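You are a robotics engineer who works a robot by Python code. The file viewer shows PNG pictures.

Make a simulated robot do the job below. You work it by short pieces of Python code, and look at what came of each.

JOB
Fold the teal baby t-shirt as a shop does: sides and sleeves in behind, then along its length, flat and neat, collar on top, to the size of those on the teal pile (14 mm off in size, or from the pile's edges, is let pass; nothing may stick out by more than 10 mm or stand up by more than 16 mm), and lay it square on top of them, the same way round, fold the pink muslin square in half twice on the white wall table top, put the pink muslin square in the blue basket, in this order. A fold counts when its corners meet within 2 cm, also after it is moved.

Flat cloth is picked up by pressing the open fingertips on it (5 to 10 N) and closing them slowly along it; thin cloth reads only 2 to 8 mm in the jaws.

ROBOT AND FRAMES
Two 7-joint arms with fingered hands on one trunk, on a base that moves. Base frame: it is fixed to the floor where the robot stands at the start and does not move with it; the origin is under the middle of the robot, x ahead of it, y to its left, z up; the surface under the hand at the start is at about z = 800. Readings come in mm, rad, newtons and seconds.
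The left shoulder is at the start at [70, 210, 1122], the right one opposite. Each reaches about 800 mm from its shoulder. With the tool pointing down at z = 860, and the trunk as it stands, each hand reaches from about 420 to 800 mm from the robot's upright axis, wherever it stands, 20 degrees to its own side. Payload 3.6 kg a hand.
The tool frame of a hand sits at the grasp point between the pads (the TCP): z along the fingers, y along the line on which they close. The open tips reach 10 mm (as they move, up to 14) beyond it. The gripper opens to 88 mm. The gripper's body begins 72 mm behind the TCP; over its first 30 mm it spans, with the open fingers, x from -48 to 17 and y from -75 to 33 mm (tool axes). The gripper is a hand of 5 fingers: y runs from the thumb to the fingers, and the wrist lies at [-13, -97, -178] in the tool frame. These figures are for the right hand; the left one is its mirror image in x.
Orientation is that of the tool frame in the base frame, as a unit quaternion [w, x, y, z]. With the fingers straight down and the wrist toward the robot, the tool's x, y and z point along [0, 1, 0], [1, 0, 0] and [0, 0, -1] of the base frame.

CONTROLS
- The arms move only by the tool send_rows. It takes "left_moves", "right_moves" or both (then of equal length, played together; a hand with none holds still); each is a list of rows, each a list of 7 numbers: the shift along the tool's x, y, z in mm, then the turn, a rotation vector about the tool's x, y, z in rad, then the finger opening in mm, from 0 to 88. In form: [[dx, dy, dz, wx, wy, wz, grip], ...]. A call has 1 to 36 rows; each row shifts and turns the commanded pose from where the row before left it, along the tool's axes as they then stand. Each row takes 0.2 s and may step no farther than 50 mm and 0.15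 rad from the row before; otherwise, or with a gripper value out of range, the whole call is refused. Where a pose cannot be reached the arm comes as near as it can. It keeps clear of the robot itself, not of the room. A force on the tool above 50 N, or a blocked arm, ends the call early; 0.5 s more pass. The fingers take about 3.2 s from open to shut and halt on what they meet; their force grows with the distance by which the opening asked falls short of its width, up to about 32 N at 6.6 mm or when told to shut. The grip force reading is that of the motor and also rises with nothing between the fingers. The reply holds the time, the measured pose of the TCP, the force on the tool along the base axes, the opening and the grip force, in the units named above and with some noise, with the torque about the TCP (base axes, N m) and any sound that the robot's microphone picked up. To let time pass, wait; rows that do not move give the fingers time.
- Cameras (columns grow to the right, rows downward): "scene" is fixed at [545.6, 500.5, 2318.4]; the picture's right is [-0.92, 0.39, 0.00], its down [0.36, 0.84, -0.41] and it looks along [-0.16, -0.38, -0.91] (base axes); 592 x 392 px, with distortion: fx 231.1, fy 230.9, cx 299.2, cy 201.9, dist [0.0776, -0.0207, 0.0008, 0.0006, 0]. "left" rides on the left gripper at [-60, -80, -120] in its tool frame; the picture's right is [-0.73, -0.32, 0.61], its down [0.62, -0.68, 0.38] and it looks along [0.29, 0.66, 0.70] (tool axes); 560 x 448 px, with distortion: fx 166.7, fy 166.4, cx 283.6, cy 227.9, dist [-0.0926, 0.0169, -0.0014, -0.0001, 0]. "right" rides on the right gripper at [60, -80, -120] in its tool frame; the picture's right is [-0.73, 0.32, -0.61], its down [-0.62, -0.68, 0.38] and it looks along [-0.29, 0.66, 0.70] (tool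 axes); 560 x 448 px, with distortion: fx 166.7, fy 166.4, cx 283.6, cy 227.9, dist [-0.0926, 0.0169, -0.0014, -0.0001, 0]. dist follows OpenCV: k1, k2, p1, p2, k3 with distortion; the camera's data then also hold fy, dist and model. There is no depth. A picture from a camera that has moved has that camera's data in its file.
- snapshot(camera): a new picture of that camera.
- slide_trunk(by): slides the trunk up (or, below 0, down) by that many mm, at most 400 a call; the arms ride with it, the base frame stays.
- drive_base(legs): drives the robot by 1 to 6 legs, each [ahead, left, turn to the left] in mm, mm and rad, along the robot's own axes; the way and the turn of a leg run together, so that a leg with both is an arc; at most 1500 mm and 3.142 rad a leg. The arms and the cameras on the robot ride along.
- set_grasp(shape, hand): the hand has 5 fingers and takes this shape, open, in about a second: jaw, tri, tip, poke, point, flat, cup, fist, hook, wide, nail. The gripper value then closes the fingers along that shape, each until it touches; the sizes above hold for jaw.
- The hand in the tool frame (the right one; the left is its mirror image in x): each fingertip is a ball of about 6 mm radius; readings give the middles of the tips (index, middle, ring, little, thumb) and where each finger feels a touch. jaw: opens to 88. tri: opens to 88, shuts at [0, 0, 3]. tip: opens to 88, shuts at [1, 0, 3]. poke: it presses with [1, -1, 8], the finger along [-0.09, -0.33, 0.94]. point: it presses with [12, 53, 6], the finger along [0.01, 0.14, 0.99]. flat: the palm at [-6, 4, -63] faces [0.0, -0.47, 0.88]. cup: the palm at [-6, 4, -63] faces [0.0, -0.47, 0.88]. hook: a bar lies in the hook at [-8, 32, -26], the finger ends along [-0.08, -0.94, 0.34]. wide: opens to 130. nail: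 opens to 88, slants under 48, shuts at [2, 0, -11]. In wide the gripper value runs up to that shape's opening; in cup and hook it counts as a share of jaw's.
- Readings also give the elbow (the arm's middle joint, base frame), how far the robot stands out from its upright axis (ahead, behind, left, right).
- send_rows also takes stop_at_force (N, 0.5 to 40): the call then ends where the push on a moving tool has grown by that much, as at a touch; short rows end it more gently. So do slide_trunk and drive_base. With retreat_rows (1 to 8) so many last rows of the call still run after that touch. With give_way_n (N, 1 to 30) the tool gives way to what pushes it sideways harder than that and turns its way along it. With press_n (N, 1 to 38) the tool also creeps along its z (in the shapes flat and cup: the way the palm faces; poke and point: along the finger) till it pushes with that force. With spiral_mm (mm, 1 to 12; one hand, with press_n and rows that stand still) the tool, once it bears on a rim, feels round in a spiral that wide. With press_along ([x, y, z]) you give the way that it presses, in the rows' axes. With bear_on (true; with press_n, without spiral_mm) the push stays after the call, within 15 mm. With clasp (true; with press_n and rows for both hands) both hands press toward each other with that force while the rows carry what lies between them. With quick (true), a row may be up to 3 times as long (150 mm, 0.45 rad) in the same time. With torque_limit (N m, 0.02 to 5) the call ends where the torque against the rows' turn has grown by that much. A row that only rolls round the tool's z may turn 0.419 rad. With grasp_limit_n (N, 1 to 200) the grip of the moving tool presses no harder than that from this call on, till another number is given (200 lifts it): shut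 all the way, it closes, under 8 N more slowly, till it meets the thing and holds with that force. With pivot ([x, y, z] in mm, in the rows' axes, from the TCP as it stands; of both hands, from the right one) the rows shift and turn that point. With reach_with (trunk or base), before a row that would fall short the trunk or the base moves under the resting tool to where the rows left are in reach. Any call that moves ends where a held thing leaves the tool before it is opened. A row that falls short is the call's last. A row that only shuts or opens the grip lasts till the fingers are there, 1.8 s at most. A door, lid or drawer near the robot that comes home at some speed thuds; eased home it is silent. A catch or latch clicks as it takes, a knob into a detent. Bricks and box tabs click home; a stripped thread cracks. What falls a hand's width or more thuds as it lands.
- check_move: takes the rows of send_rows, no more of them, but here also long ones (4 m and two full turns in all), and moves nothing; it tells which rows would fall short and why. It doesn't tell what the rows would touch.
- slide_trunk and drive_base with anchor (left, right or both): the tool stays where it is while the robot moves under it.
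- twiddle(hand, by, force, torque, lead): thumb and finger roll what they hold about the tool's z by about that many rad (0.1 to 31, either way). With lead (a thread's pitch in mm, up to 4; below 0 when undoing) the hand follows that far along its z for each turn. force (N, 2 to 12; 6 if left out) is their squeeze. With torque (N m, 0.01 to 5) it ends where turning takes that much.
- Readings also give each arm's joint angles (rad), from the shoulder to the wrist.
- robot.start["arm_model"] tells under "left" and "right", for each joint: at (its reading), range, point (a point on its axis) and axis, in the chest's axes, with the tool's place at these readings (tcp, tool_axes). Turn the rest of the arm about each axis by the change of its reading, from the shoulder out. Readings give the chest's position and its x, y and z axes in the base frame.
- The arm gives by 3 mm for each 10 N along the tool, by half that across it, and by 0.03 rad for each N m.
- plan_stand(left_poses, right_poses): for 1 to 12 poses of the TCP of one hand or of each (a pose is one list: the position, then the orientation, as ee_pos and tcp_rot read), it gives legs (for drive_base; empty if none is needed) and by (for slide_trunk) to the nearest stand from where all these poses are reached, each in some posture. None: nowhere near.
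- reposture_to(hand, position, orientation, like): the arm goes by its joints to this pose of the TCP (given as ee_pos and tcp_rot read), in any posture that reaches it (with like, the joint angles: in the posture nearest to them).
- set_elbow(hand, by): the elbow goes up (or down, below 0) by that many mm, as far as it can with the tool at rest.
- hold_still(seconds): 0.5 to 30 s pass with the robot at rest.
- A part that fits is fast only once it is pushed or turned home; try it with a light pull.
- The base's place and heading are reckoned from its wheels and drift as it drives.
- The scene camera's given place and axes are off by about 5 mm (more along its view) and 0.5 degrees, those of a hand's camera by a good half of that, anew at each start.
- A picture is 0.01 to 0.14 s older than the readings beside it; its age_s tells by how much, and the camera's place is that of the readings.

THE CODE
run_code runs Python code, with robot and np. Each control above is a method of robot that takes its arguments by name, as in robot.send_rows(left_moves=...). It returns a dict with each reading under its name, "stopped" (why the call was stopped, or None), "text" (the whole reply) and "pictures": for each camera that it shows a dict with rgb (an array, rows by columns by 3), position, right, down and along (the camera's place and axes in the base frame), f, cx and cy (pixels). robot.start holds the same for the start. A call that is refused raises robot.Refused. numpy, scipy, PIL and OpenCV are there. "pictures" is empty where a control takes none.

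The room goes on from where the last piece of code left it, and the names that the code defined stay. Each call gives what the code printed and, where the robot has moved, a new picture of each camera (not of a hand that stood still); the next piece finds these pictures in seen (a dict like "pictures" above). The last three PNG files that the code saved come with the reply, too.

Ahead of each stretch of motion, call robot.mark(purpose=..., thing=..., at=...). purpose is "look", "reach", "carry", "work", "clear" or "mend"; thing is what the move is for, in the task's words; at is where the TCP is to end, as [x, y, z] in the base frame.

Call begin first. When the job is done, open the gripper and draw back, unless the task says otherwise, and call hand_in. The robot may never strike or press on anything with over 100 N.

Request:
begin()

```text
The code runs in /workdir/runs/start0.
t: 0.0
left_ee_pos: [350.7, 416.5, 1096.1]
left_tcp_rot: [0.001, 0.706, 0.708, -0.001]
left_contact_force: [0.0, 0.0, 0.0]
left_ft_torque: [0.0, 0.0, 0.0]
left_opening: 87.7
left_finger_force: 0.1
left_shape: jaw
left_fingertips: [[-5.5, 48.6, 2.2], [8.7, 50.3, 3.0], [22.7, 49.9, 0.3], [36.0, 48.0, -16.5], [-0.6, -49.6, 0.7]]
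left_joint angles: [0.887, 2.15, -0.59, 2.208, 1.899, -1.023, 0.302]
left_elbow: [-34.0, 476.0, 1239.0]
right_ee_pos: [465.3, -0.5, 1063.4]
right_tcp_rot: [0.0, 0.707, 0.707, 0.0]
right_contact_force: [0.0, 0.0, 0.0]
right_ft_torque: [0.0, 0.0, 0.0]
right_opening: 87.7
right_finger_force: 0.0
right_shape: jaw
right_fingertips: [[5.1, 49.6, 1.8], [-9.7, 50.0, 2.9], [-23.0, 49.6, -0.5], [-35.3, 47.8, -16.1], [-0.1, -49.3, 0.8]]
right_joint angles: [2.55, 0.223, -2.196, 1.99, 1.681, -0.951, 1.628]
right_elbow: [254.0, -255.0, 1366.0]
trunk travel left (down, up): [-658.0, 282.0]
robot x, y, heading: [-4.7, -0.9, 0.0]
stands out: [530.0, 270.0, 550.0, 320.0]
chest position: [1.7, 1.6, 1122.3]
chest axes: [[1.0, 0.0, -0.0015], [0.0, 1.0, -0.0014], [0.0015, 0.0014, 1.0]]
at 0 s; pictures: scene, right, left
```

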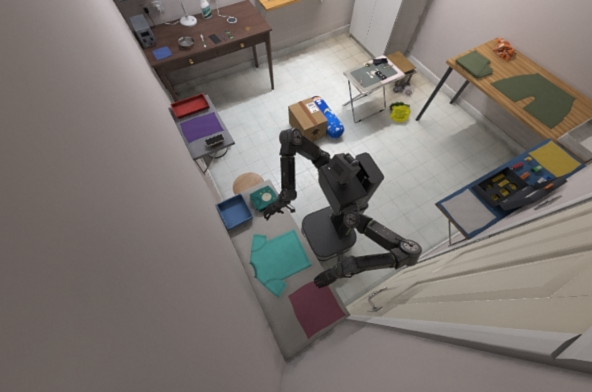

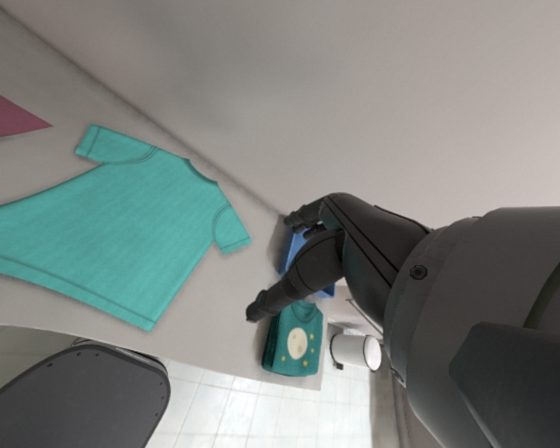

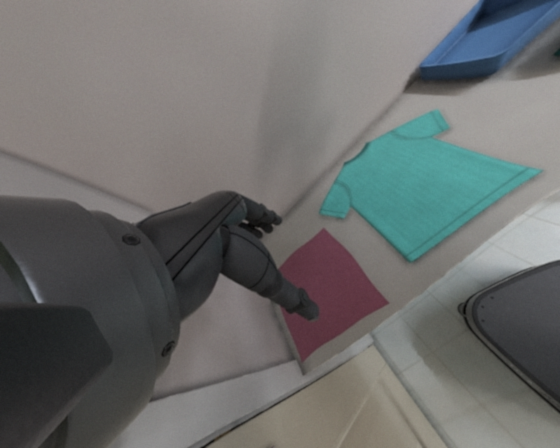

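```python
import numpy as np, cv2, json
from PIL import Image
S=robot.start
print(S.keys())
for k,v in S['pictures'].items():
    print(k,{a:(b if a!='rgb' else b.shape) for a,b in v.items()})
print(json.dumps(S['arm_model'],default=str))
for k,v in S['pictures'].items():
    Image.fromarray(v['rgb']).resize((v['rgb'].shape[1]*3,v['rgb'].shape[0]*3),Image.LANCZOS).save(f'big_{k}.png')
```

```text
dict_keys(['stopped', 'text', 't', 'left_ee_pos', 'left_tcp_rot', 'left_contact_force', 'left_ft_torque', 'left_opening', 'left_finger_force', 'left_shape', 'left_fingertips', 'left_joint angles', 'left_elbow', 'right_ee_pos', 'right_tcp_rot', 'right_contact_force', 'right_ft_torque', 'right_opening', 'right_finger_force', 'right_shape', 'right_fingertips', 'right_joint angles', 'right_elbow', 'trunk travel left (down, up)', 'robot x, y, heading', 'stands out', 'chest position', 'chest axes', 'pictures', 'arm_model'])
scene {'position': array([ 545.6,  500.5, 2318.4]), 'right': array([-0.9208,  0.3901,  0.    ]), 'down': array([ 0.3557,  0.8398, -0.4102]), 'along': array([-0.16  , -0.3777, -0.912 ]), 'f': 231.1, 'cx': 299.2, 'cy': 201.9, 'fy': 230.9, 'dist': array([ 0.0776, -0.0207,  0.0008,  0.0006,  0.    ]), 'model': 'radial', 'age_s': 0.039, 'rgb': (392, 592, 3)}
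right {'position': array([ 385. ,   60.1, 1184.1]), 'right': array([ 0.3205, -0.7271,  0.6071]), 'down': array([-0.6823, -0.6217, -0.3845]), 'along': array([ 0.6571, -0.2909, -0.6954]), 'f': 166.7, 'cx': 283.6, 'cy': 227.9, 'fy': 166.4, 'dist': array([-0.0926,  0.0169, -0.0014, -0.0001,  0.    ]), 'model': 'radial', 'age_s': 0.038, 'rgb': (448, 560, 3)}
left {'position': array([ 272. ,  356.5, 1215.9]), 'right': array([-0.3222, -0.7254, -0.6083]), 'down': array([-0.6802,  0.6243, -0.3842]), 'along': array([ 0.6584,  0.29  , -0.6945]), 'f': 166.7, 'cx': 283.6, 'cy': 227.9, 'fy': 166.4, 'dist': array([-0.0926,  0.0169, -0.0014, -0.0001,  0.    ]), 'model': 'radial', 'age_s': 0.05, 'rgb': (448, 560, 3)}
{"left": {"at": [0.88715, 2.15042, -0.5901, 2.20714, 1.89927, -1.02294, 0.30124], "range": [[-1.15192, 2.96706], [-0.40143, 2.56563], [-2.56563, 2.56563], [0.03491, 2.51327], [-2.86234, 2.86234], [-1.41372, 1.41372], [-3.00197, 3.00197]], "point": [[68.3, 140.8, 0.4], [68.3, 208.7, 0.5], [29.2, 285.6, 32.4], [-36.3, 474.1, 117.1], [58.9, 475.4, 138.5], [249.9, 425.5, 153.7], [283.2, 425.6, 109.9]], "axis": [[0.0, -1.0, -0.0014], [0.6304, -0.0011, 0.7762], [0.4251, -0.8362, -0.3465], [0.1888, 0.4563, -0.8696], [-0.9646, 0.2522, -0.0771], [-0.2352, -0.9549, -0.1811], [-0.6043, -0.0023, 0.7968]], "slides": [false, false, false, false, false, false, false], "tcp": [347.4, 413.3, -23.8], "tool_axes": [[-0.0013, 1.0, 0.0019], [1.0, 0.0012, 0.0031], [0.0031, 0.0019, -1.0]]}, "right": {"at": [2.5494, 0.22253, -2.19475, 1.98915, 1.6811, -0.95103, 1.62804], "range": [[-1.15192, 2.96706], [-0.40143, 2.56563], [-2.56563, 2.56563], [0.03491, 2.51327], [-2.86234, 2.86234], [-1.41372, 1.41372], [-3.00197, 3.00197]], "point": [[68.3, -144.0, 0.0], [68.3, -211.9, -0.1], [118.3, -232.3, 74.5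], [252.0, -256.9, 243.2], [302.6, -177.6, 217.1], [364.8, -16.5, 120.2], [398.0, -16.4, 76.3]], "axis": [[0.0, -1.0, -0.0014], [0.8305, 0.0008, -0.557], [0.5432, -0.2219, 0.8097], [-0.6022, 0.5691, 0.5599], [0.3139, 0.8136, -0.4893], [0.7959, 0.0555, 0.6029], [0.6037, 0.0014, -0.7972]], "slides": [false, false, false, false, false, false, false], "tcp": [462.1, -3.6, -57.4], "tool_axes": [[0.0005, 1.0, 0.0022], [1.0, -0.0005, 0.0024], [0.0024, 0.0022, -1.0]]}}
at 0 s; pictures: big_scene.png, big_right.png, big_left.png
```

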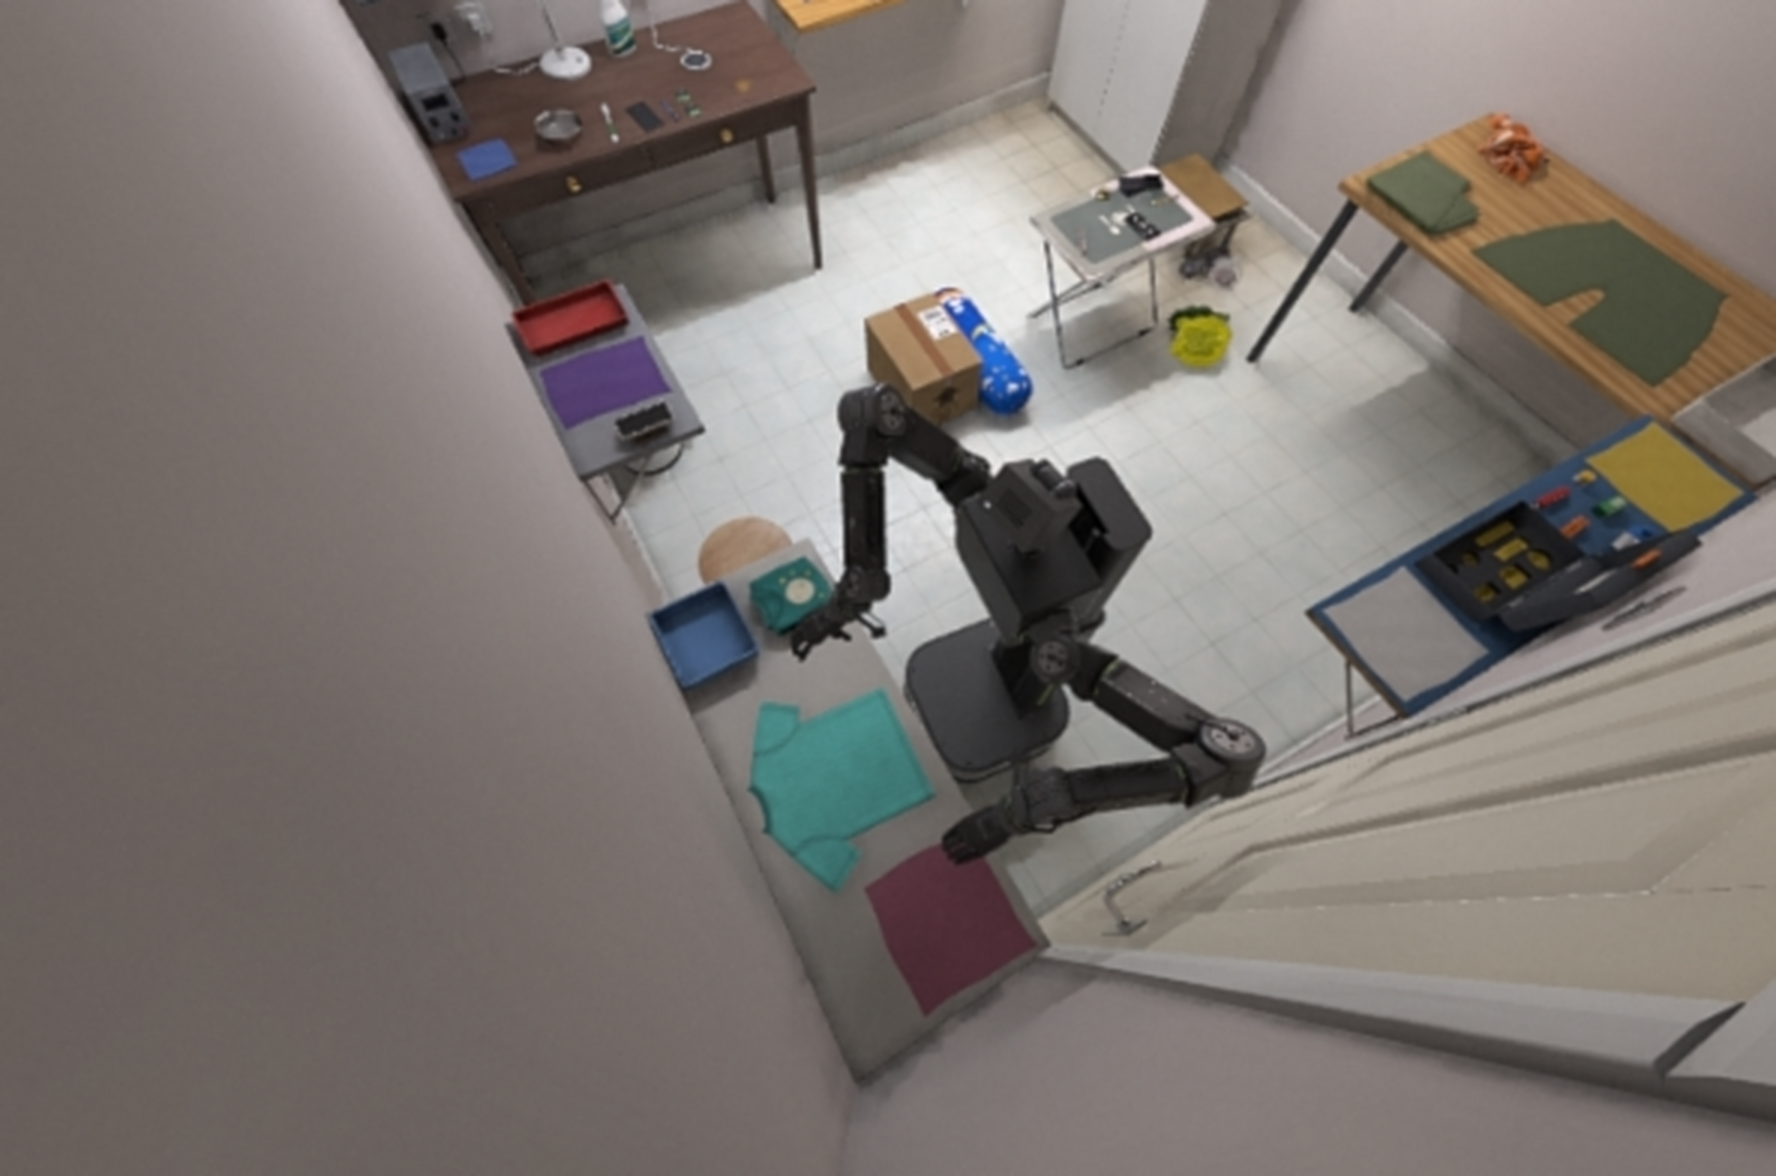

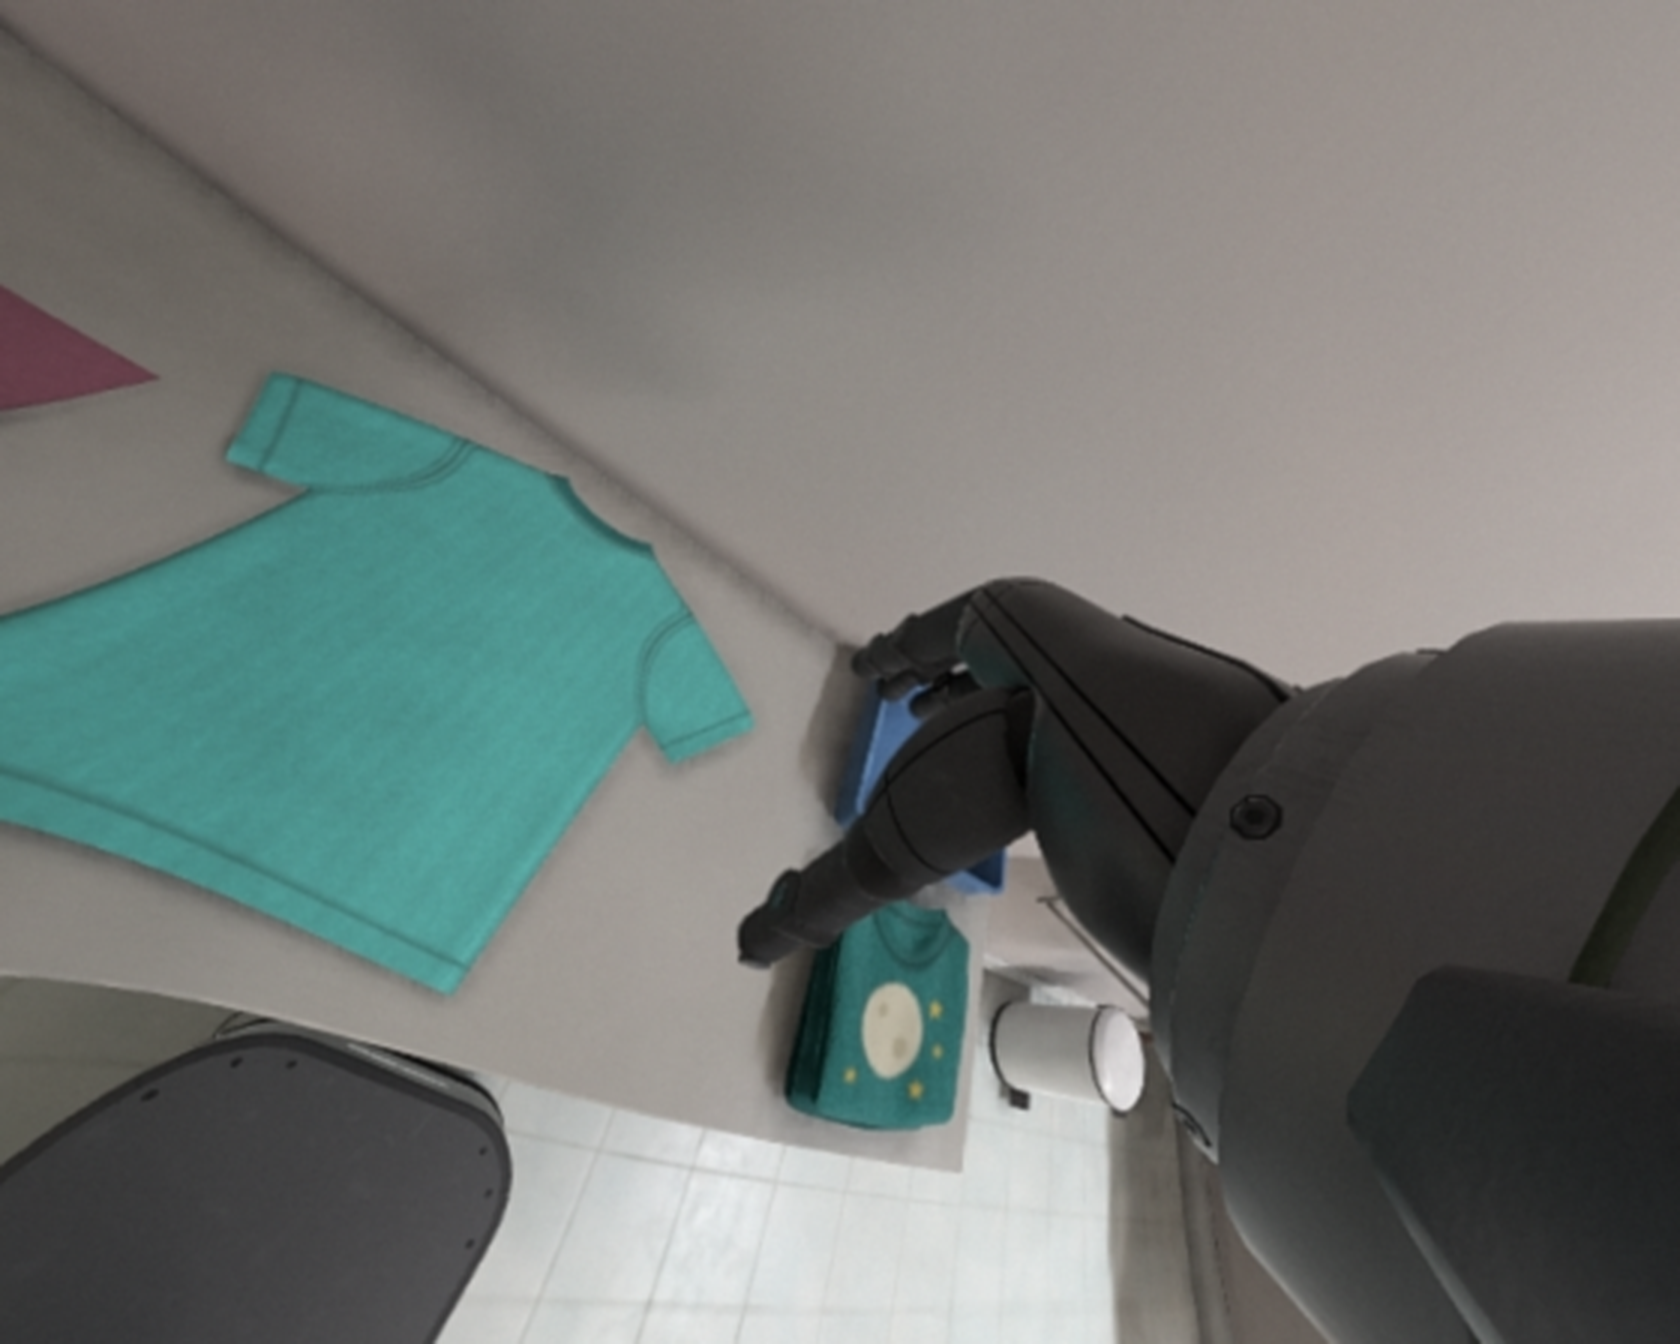

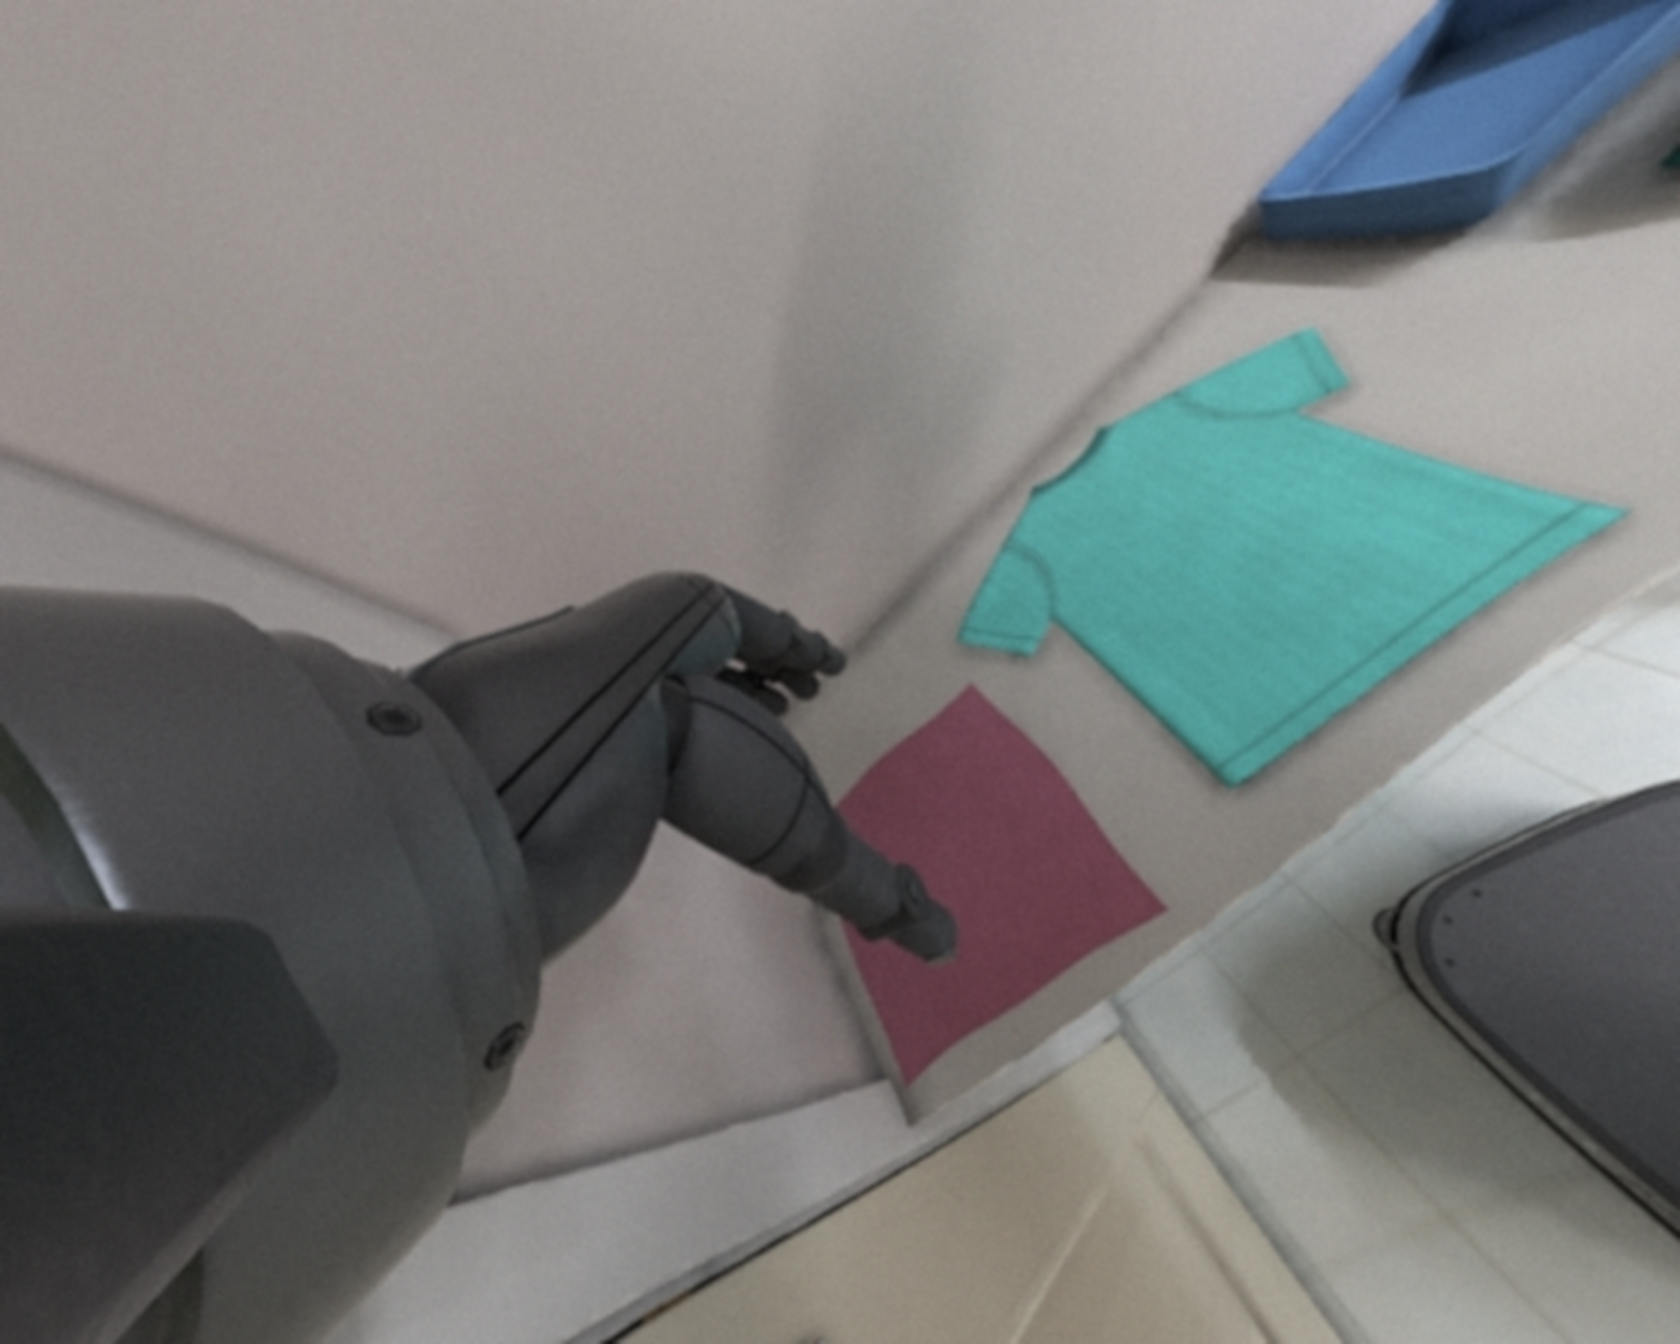

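```python
from scipy.spatial.transform import Rotation as Rot
from PIL import ImageDraw
def camR(c):
    R=np.stack([c['right'],c['down'],c['along']],1).astype(float)
    U,_,V=np.linalg.svd(R); return U@V
def proj(c,P):
    P=np.asarray(P,float); sh=P.shape[:-1]
    Q=(P.reshape(-1,3)-c['position'])@camR(c)
    z=np.maximum(Q[:,2],1e-6)
    x=Q[:,0]/z;y=Q[:,1]/z
    k1,k2,p1,p2,k3=c['dist']
    r2=x*x+y*y
    d=1+k1*r2+k2*r2*r2+k3*r2**3
    xd=x*d+2*p1*x*y+p2*(r2+2*x*x); yd=y*d+p1*(r2+2*y*y)+2*p2*x*y
    u=c['f']*xd+c['cx']; v=c['fy']*yd+c['cy']
    bad=(Q[:,2]<=1)|(r2>(7.5 if c['f']<200 else 2.8))
    u[bad]=-1e4;v[bad]=-1e4
    return np.stack([u,v],-1).reshape(*sh,2)
def ray(c,uv):
    uv=np.asarray(uv,float).reshape(-1,2)
    xd=(uv[:,0]-c['cx'])/c['f']; yd=(uv[:,1]-c['cy'])/c['fy']
    k1,k2,p1,p2,k3=c['dist']
    x=xd.copy();y=yd.copy()
    for i in range(60):
        r2=x*x+y*y; d=1+k1*r2+k2*r2*r2+k3*r2**3
        x=(xd-2*p1*x*y-p2*(r2+2*x*x))/d; y=(yd-p1*(r2+2*y*y)-2*p2*x*y)/d
    D=np.stack([x,y,np.ones_like(x)],1)@camR(c).T
    return D/np.linalg.norm(D,axis=1,keepdims=True)
def back(c,uv,z=800):
    D=ray(c,uv); t=(z-c['position'][2])/D[:,2]
    return c['position']+D*t[:,None]
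def tri(obs):
    A=np.zeros((3,3));b=np.zeros(3)
    for c,uv in obs:
        d=ray(c,uv)[0]; M=np.eye(3)-np.outer(d,d); A+=M;b+=M@c['position']
    p=np.linalg.solve(A,b)
    return p,[np.round(proj(c,p)-uv,1) for c,uv in obs]
def ortho(c,x0,x1,y0,y1,z=800,s=1.0,grid=50,name=None,pts=None):
    # image: up=+x, right=-y
    H=int((x1-x0)*s);W=int((y1-y0)*s)
    X=x1-(np.arange(H)+.5)/s; Y=y1-(np.arange(W)+.5)/s
    P=np.stack([*np.meshgrid(X,Y,indexing='ij'),np.full((H,W),z)],-1)
    uv=proj(c,P).astype(np.float32)
    im=cv2.remap(c['rgb'],uv[...,0],uv[...,1],cv2.INTER_CUBIC)
    I=Image.fromarray(im)
    if grid:
        d=ImageDraw.Draw(I,'RGBA')
        for x in range(int(np.ceil(x0/grid))*grid,int(x1)+1,grid):
            d.line([(0,(x1-x)*s),(W,(x1-x)*s)],fill=(255,255,0,70)); d.text((2,(x1-x)*s-11),str(x),fill=(255,255,0,255))
        for y in range(int(np.ceil(y0/grid))*grid,int(y1)+1,grid):
            d.line([((y1-y)*s,0),((y1-y)*s,H)],fill=(255,255,0,70)); d.text(((y1-y)*s+2,2),str(y),fill=(255,255,0,255))
        if pts is not None:
            for p in pts:
                u=(y1-p[1])*s;v=(x1-p[0])*s
                d.ellipse([u-3,v-3,u+3,v+3],outline=(255,0,0,255))
    if name: I.save(name)
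    return np.array(I)
P0=S['pictures']
for k in P0: ortho(P0[k],200,900,-750,800,s=1.1,name=f'o_{k}.png')
```

```text
at 0 s; pictures: o_scene.png, o_right.png, o_left.png
```

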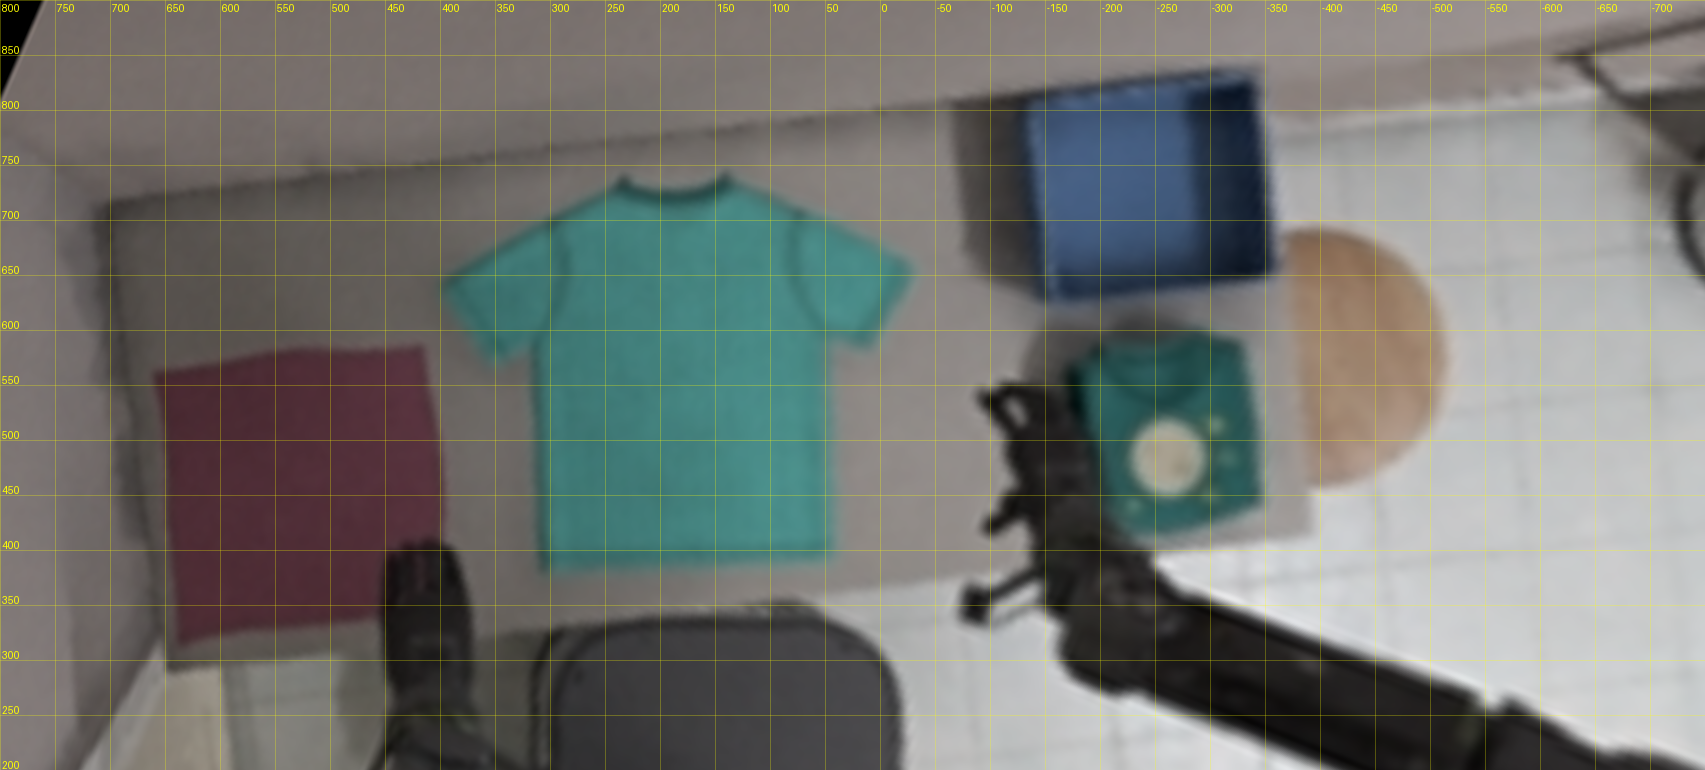

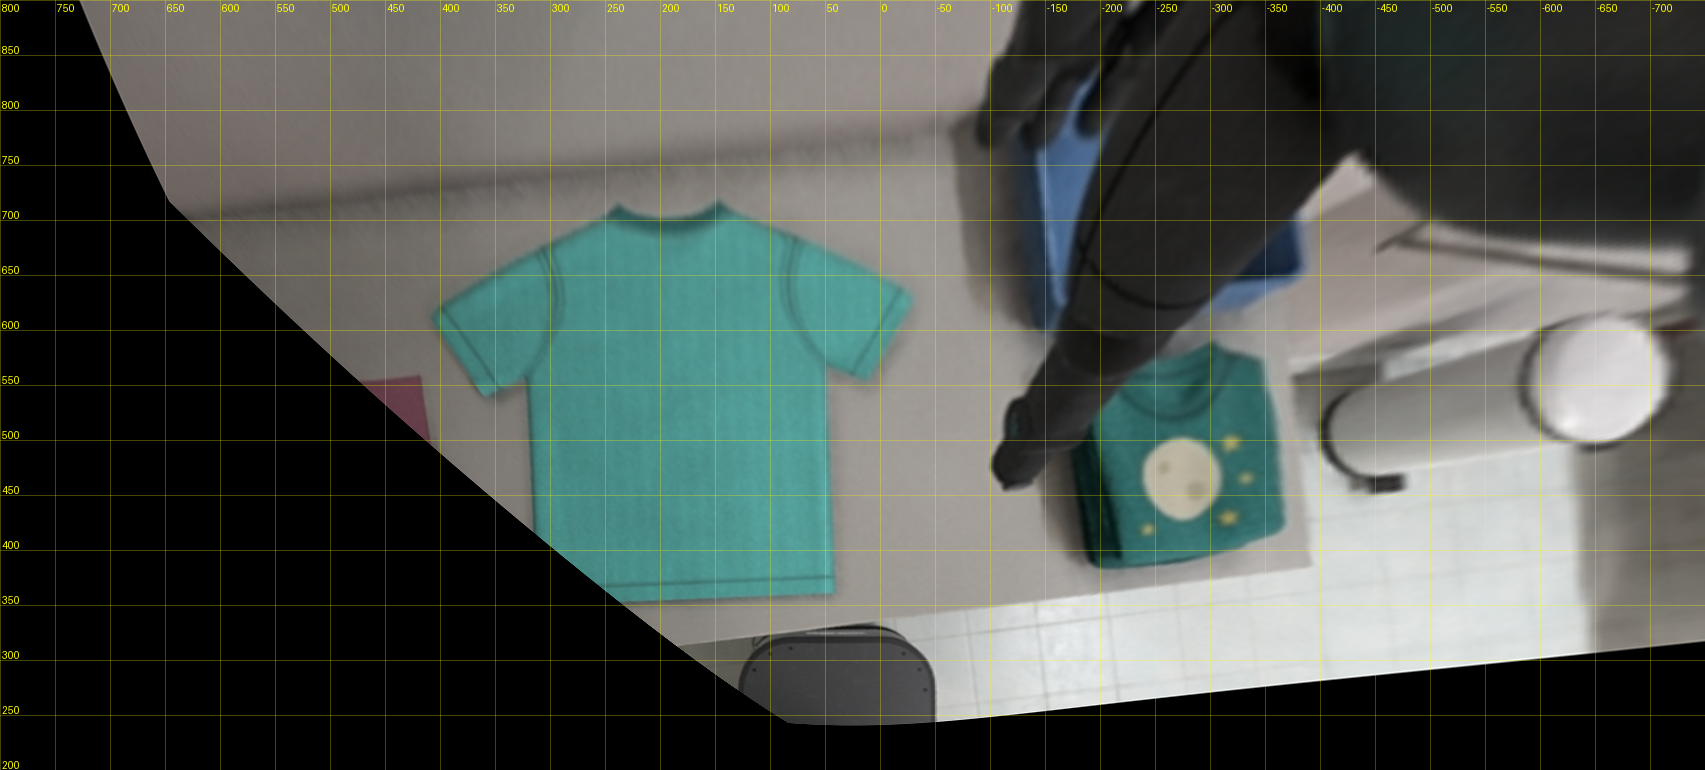

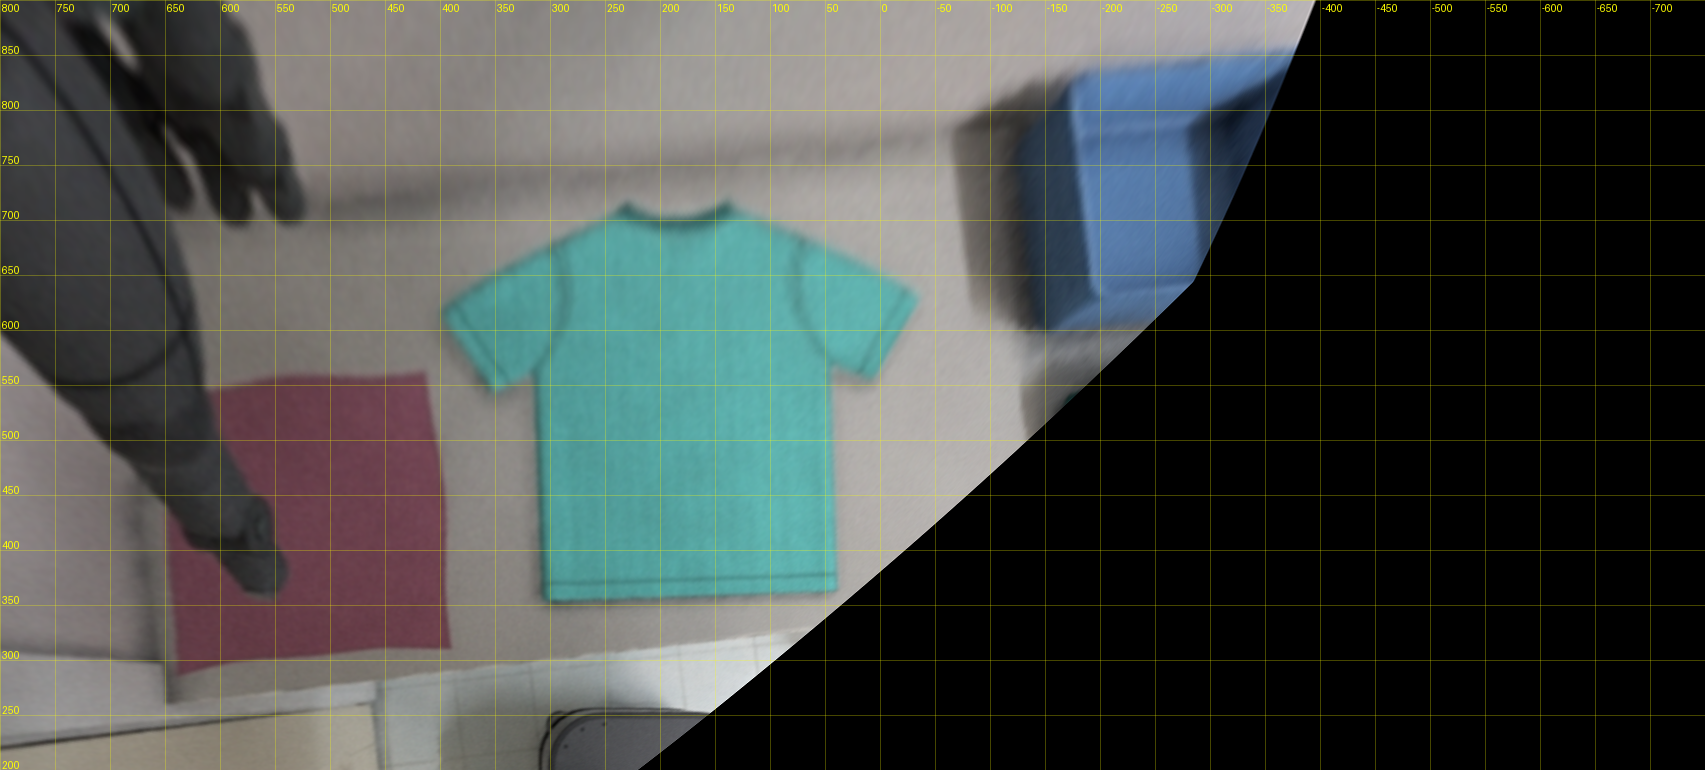

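```python
def snap(cam,n=4):
    ims=[]
    for i in range(n):
        r=robot.snapshot(camera=cam); c=r['pictures'][cam]; ims.append(c['rgb'].astype(float))
    c=dict(c); c['rgb']=np.clip(np.mean(ims,0)+.5,0,255).astype(np.uint8); c['state']={k:v for k,v in r.items() if k!='pictures'}
    return c
A0={k:snap(k,6) for k in ['scene','left','right']}
print(A0['right']['state']['text'])
def crop(c,u0,u1,v0,v1,k=8,name='c.png',gam=1.0,step=10):
    im=c['rgb'][v0:v1,u0:u1]
    im=(255*(im/255.)**gam).astype(np.uint8)
    I=Image.fromarray(im).resize(((u1-u0)*k,(v1-v0)*k),Image.BICUBIC)
    d=ImageDraw.Draw(I,'RGBA')
    for u in range(-(-u0//step)*step,u1,step):
        X=(u-u0+.5)*k; d.line([(X,0),(X,I.size[1])],fill=(255,255,0,50)); d.text((X+2,2),str(u),fill=(255,255,0,255))
    for v in range(-(-v0//step)*step,v1,step):
        Y=(v-v0+.5)*k; d.line([(0,Y),(I.size[0],Y)],fill=(255,255,0,50)); d.text((2,Y+2),str(v),fill=(255,255,0,255))
    I.save(name)
crop(A0['right'],245,345,280,400,10,'c1.png',0.7)
crop(A0['scene'],205,360,170,365,7,'c2.png',0.7)
crop(A0['right'],60,270,110,340,6,'c3.png',1)
```

```text
taken
at 0 s; pictures: c1.png, c2.png, c3.png
```

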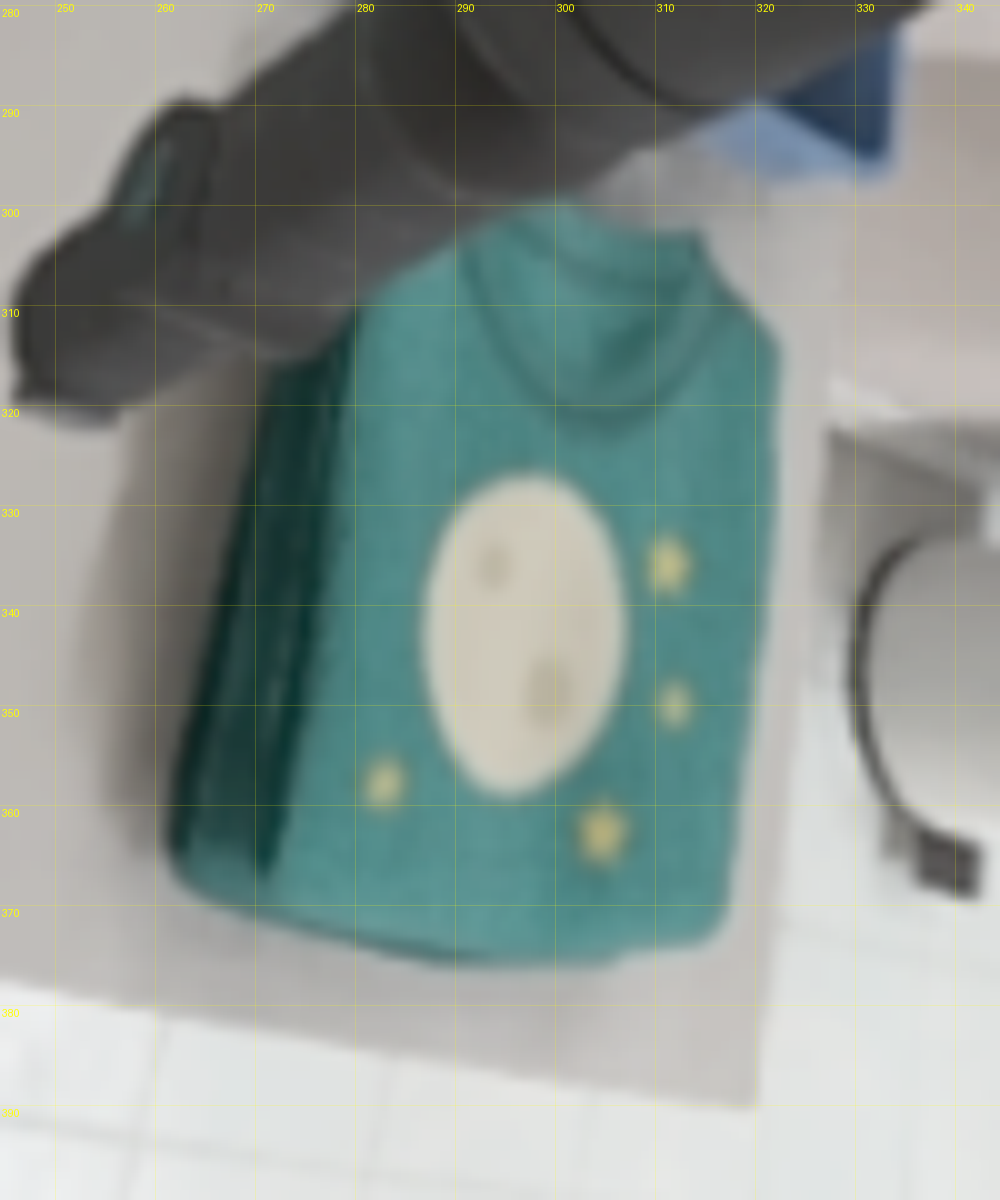

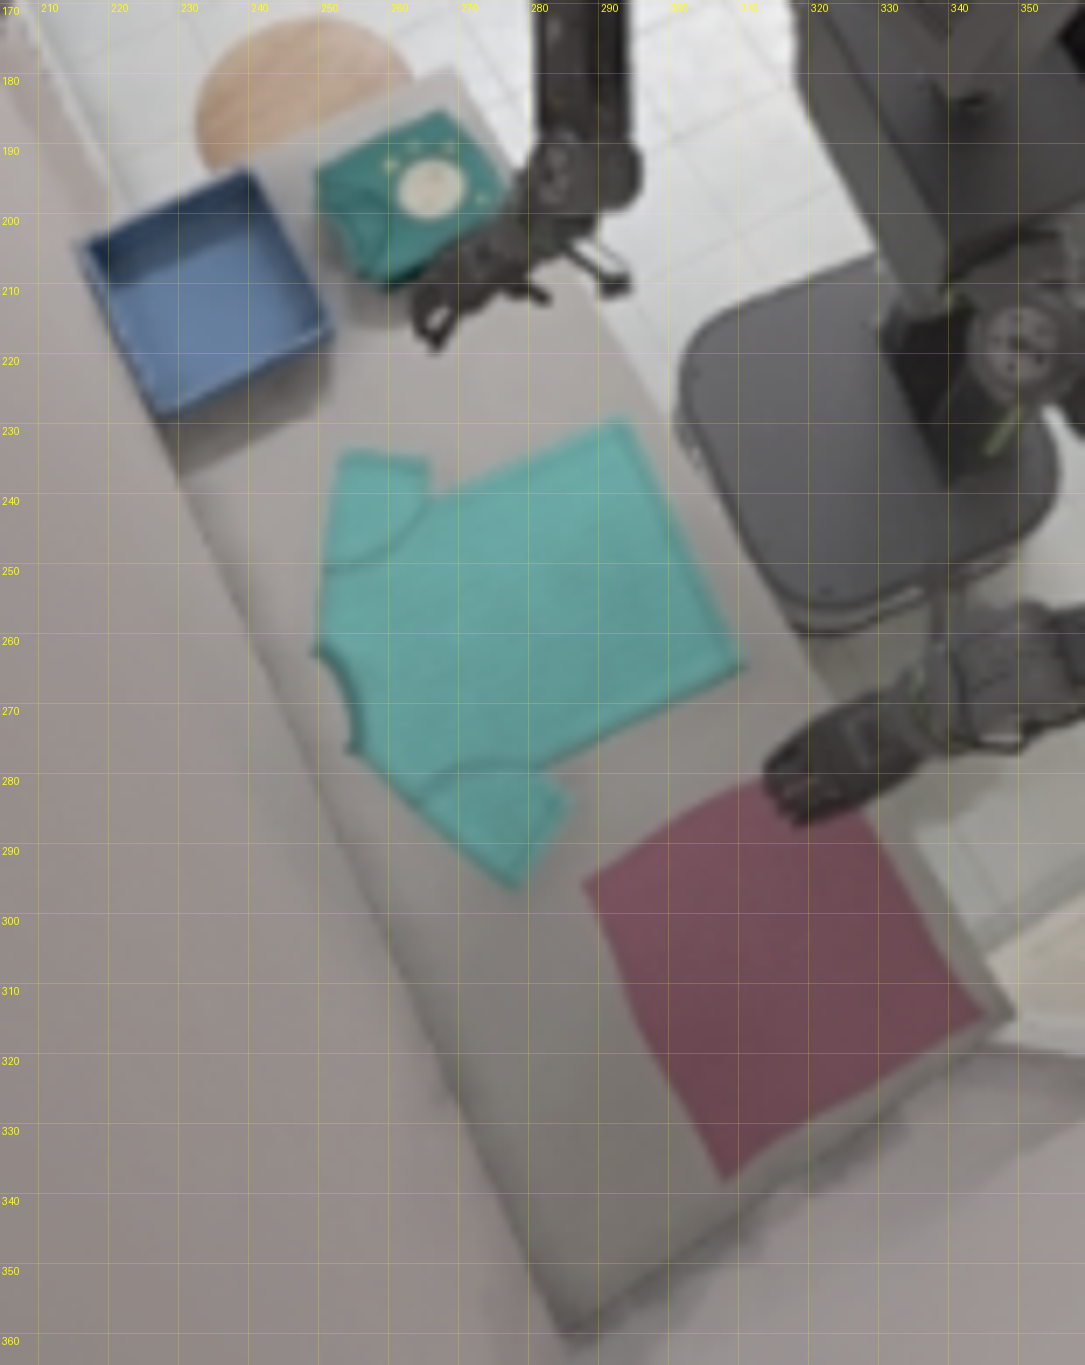

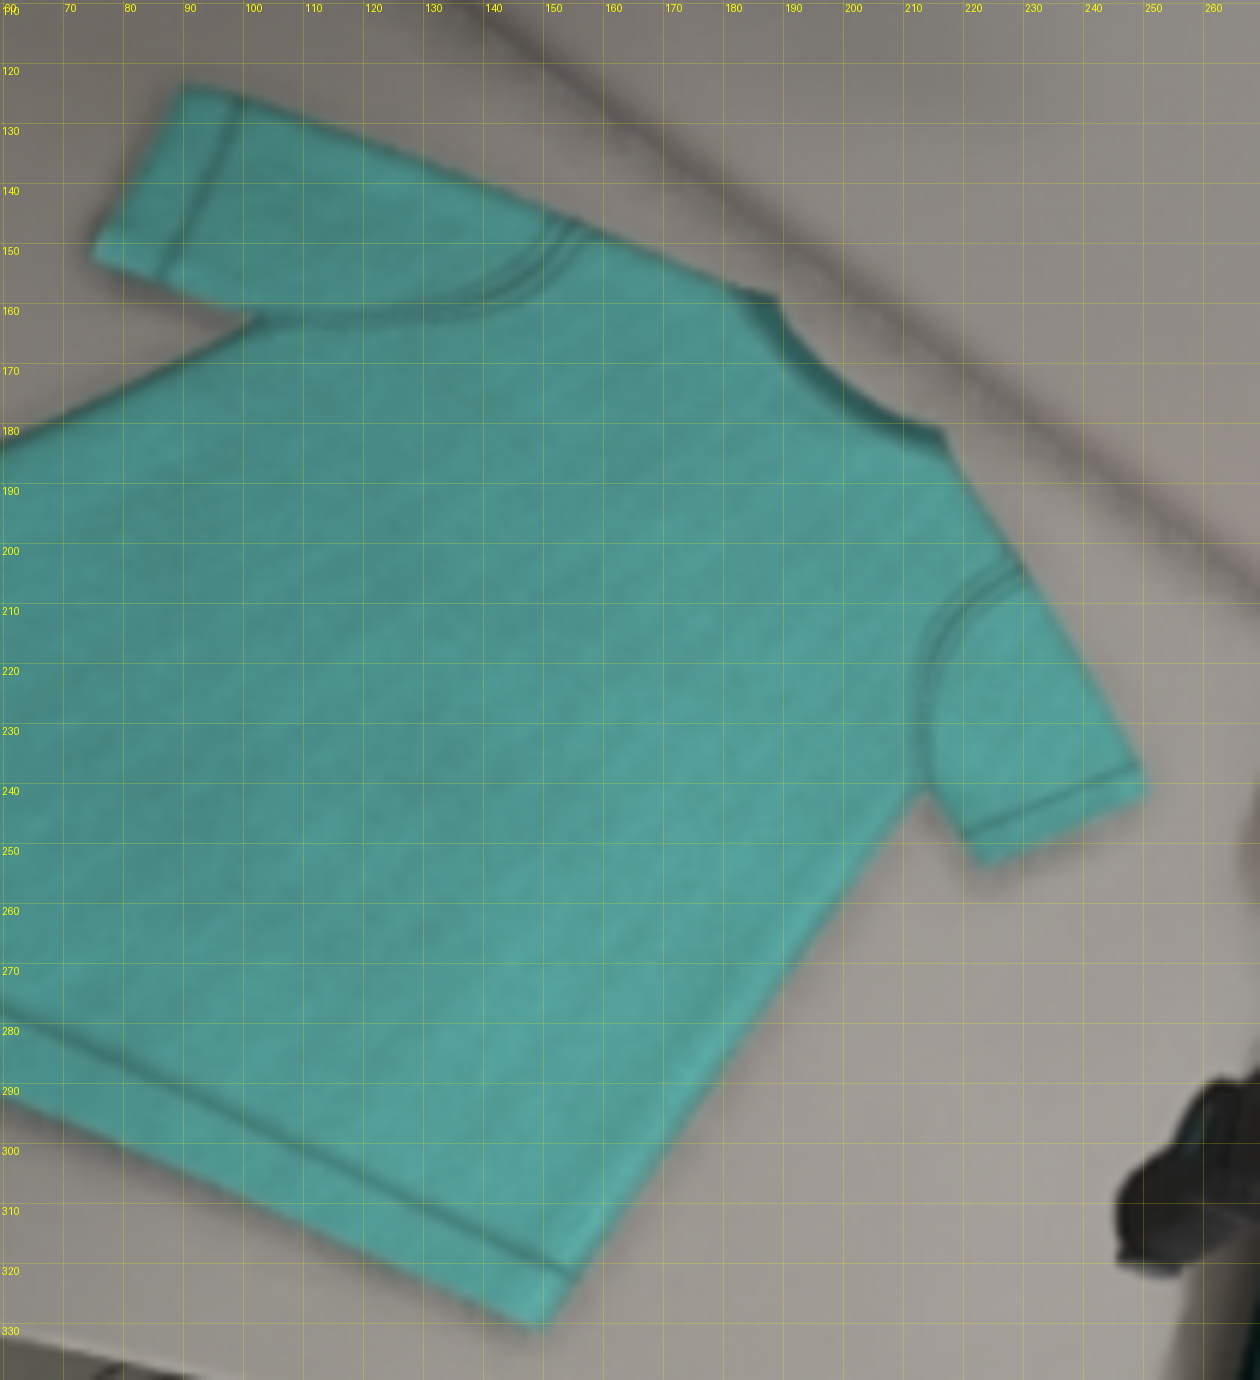

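```python
crop(A0['left'],290,555,90,380,5,'c1.png',1)
ortho(A0['right'],330,740,-60,430,z=804,s=3,name='c2.png')
ortho(A0['left'],330,740,-60,430,z=804,s=3,name='c3.png')
```

```text
at 0 s; pictures: c1.png, c2.png, c3.png
```

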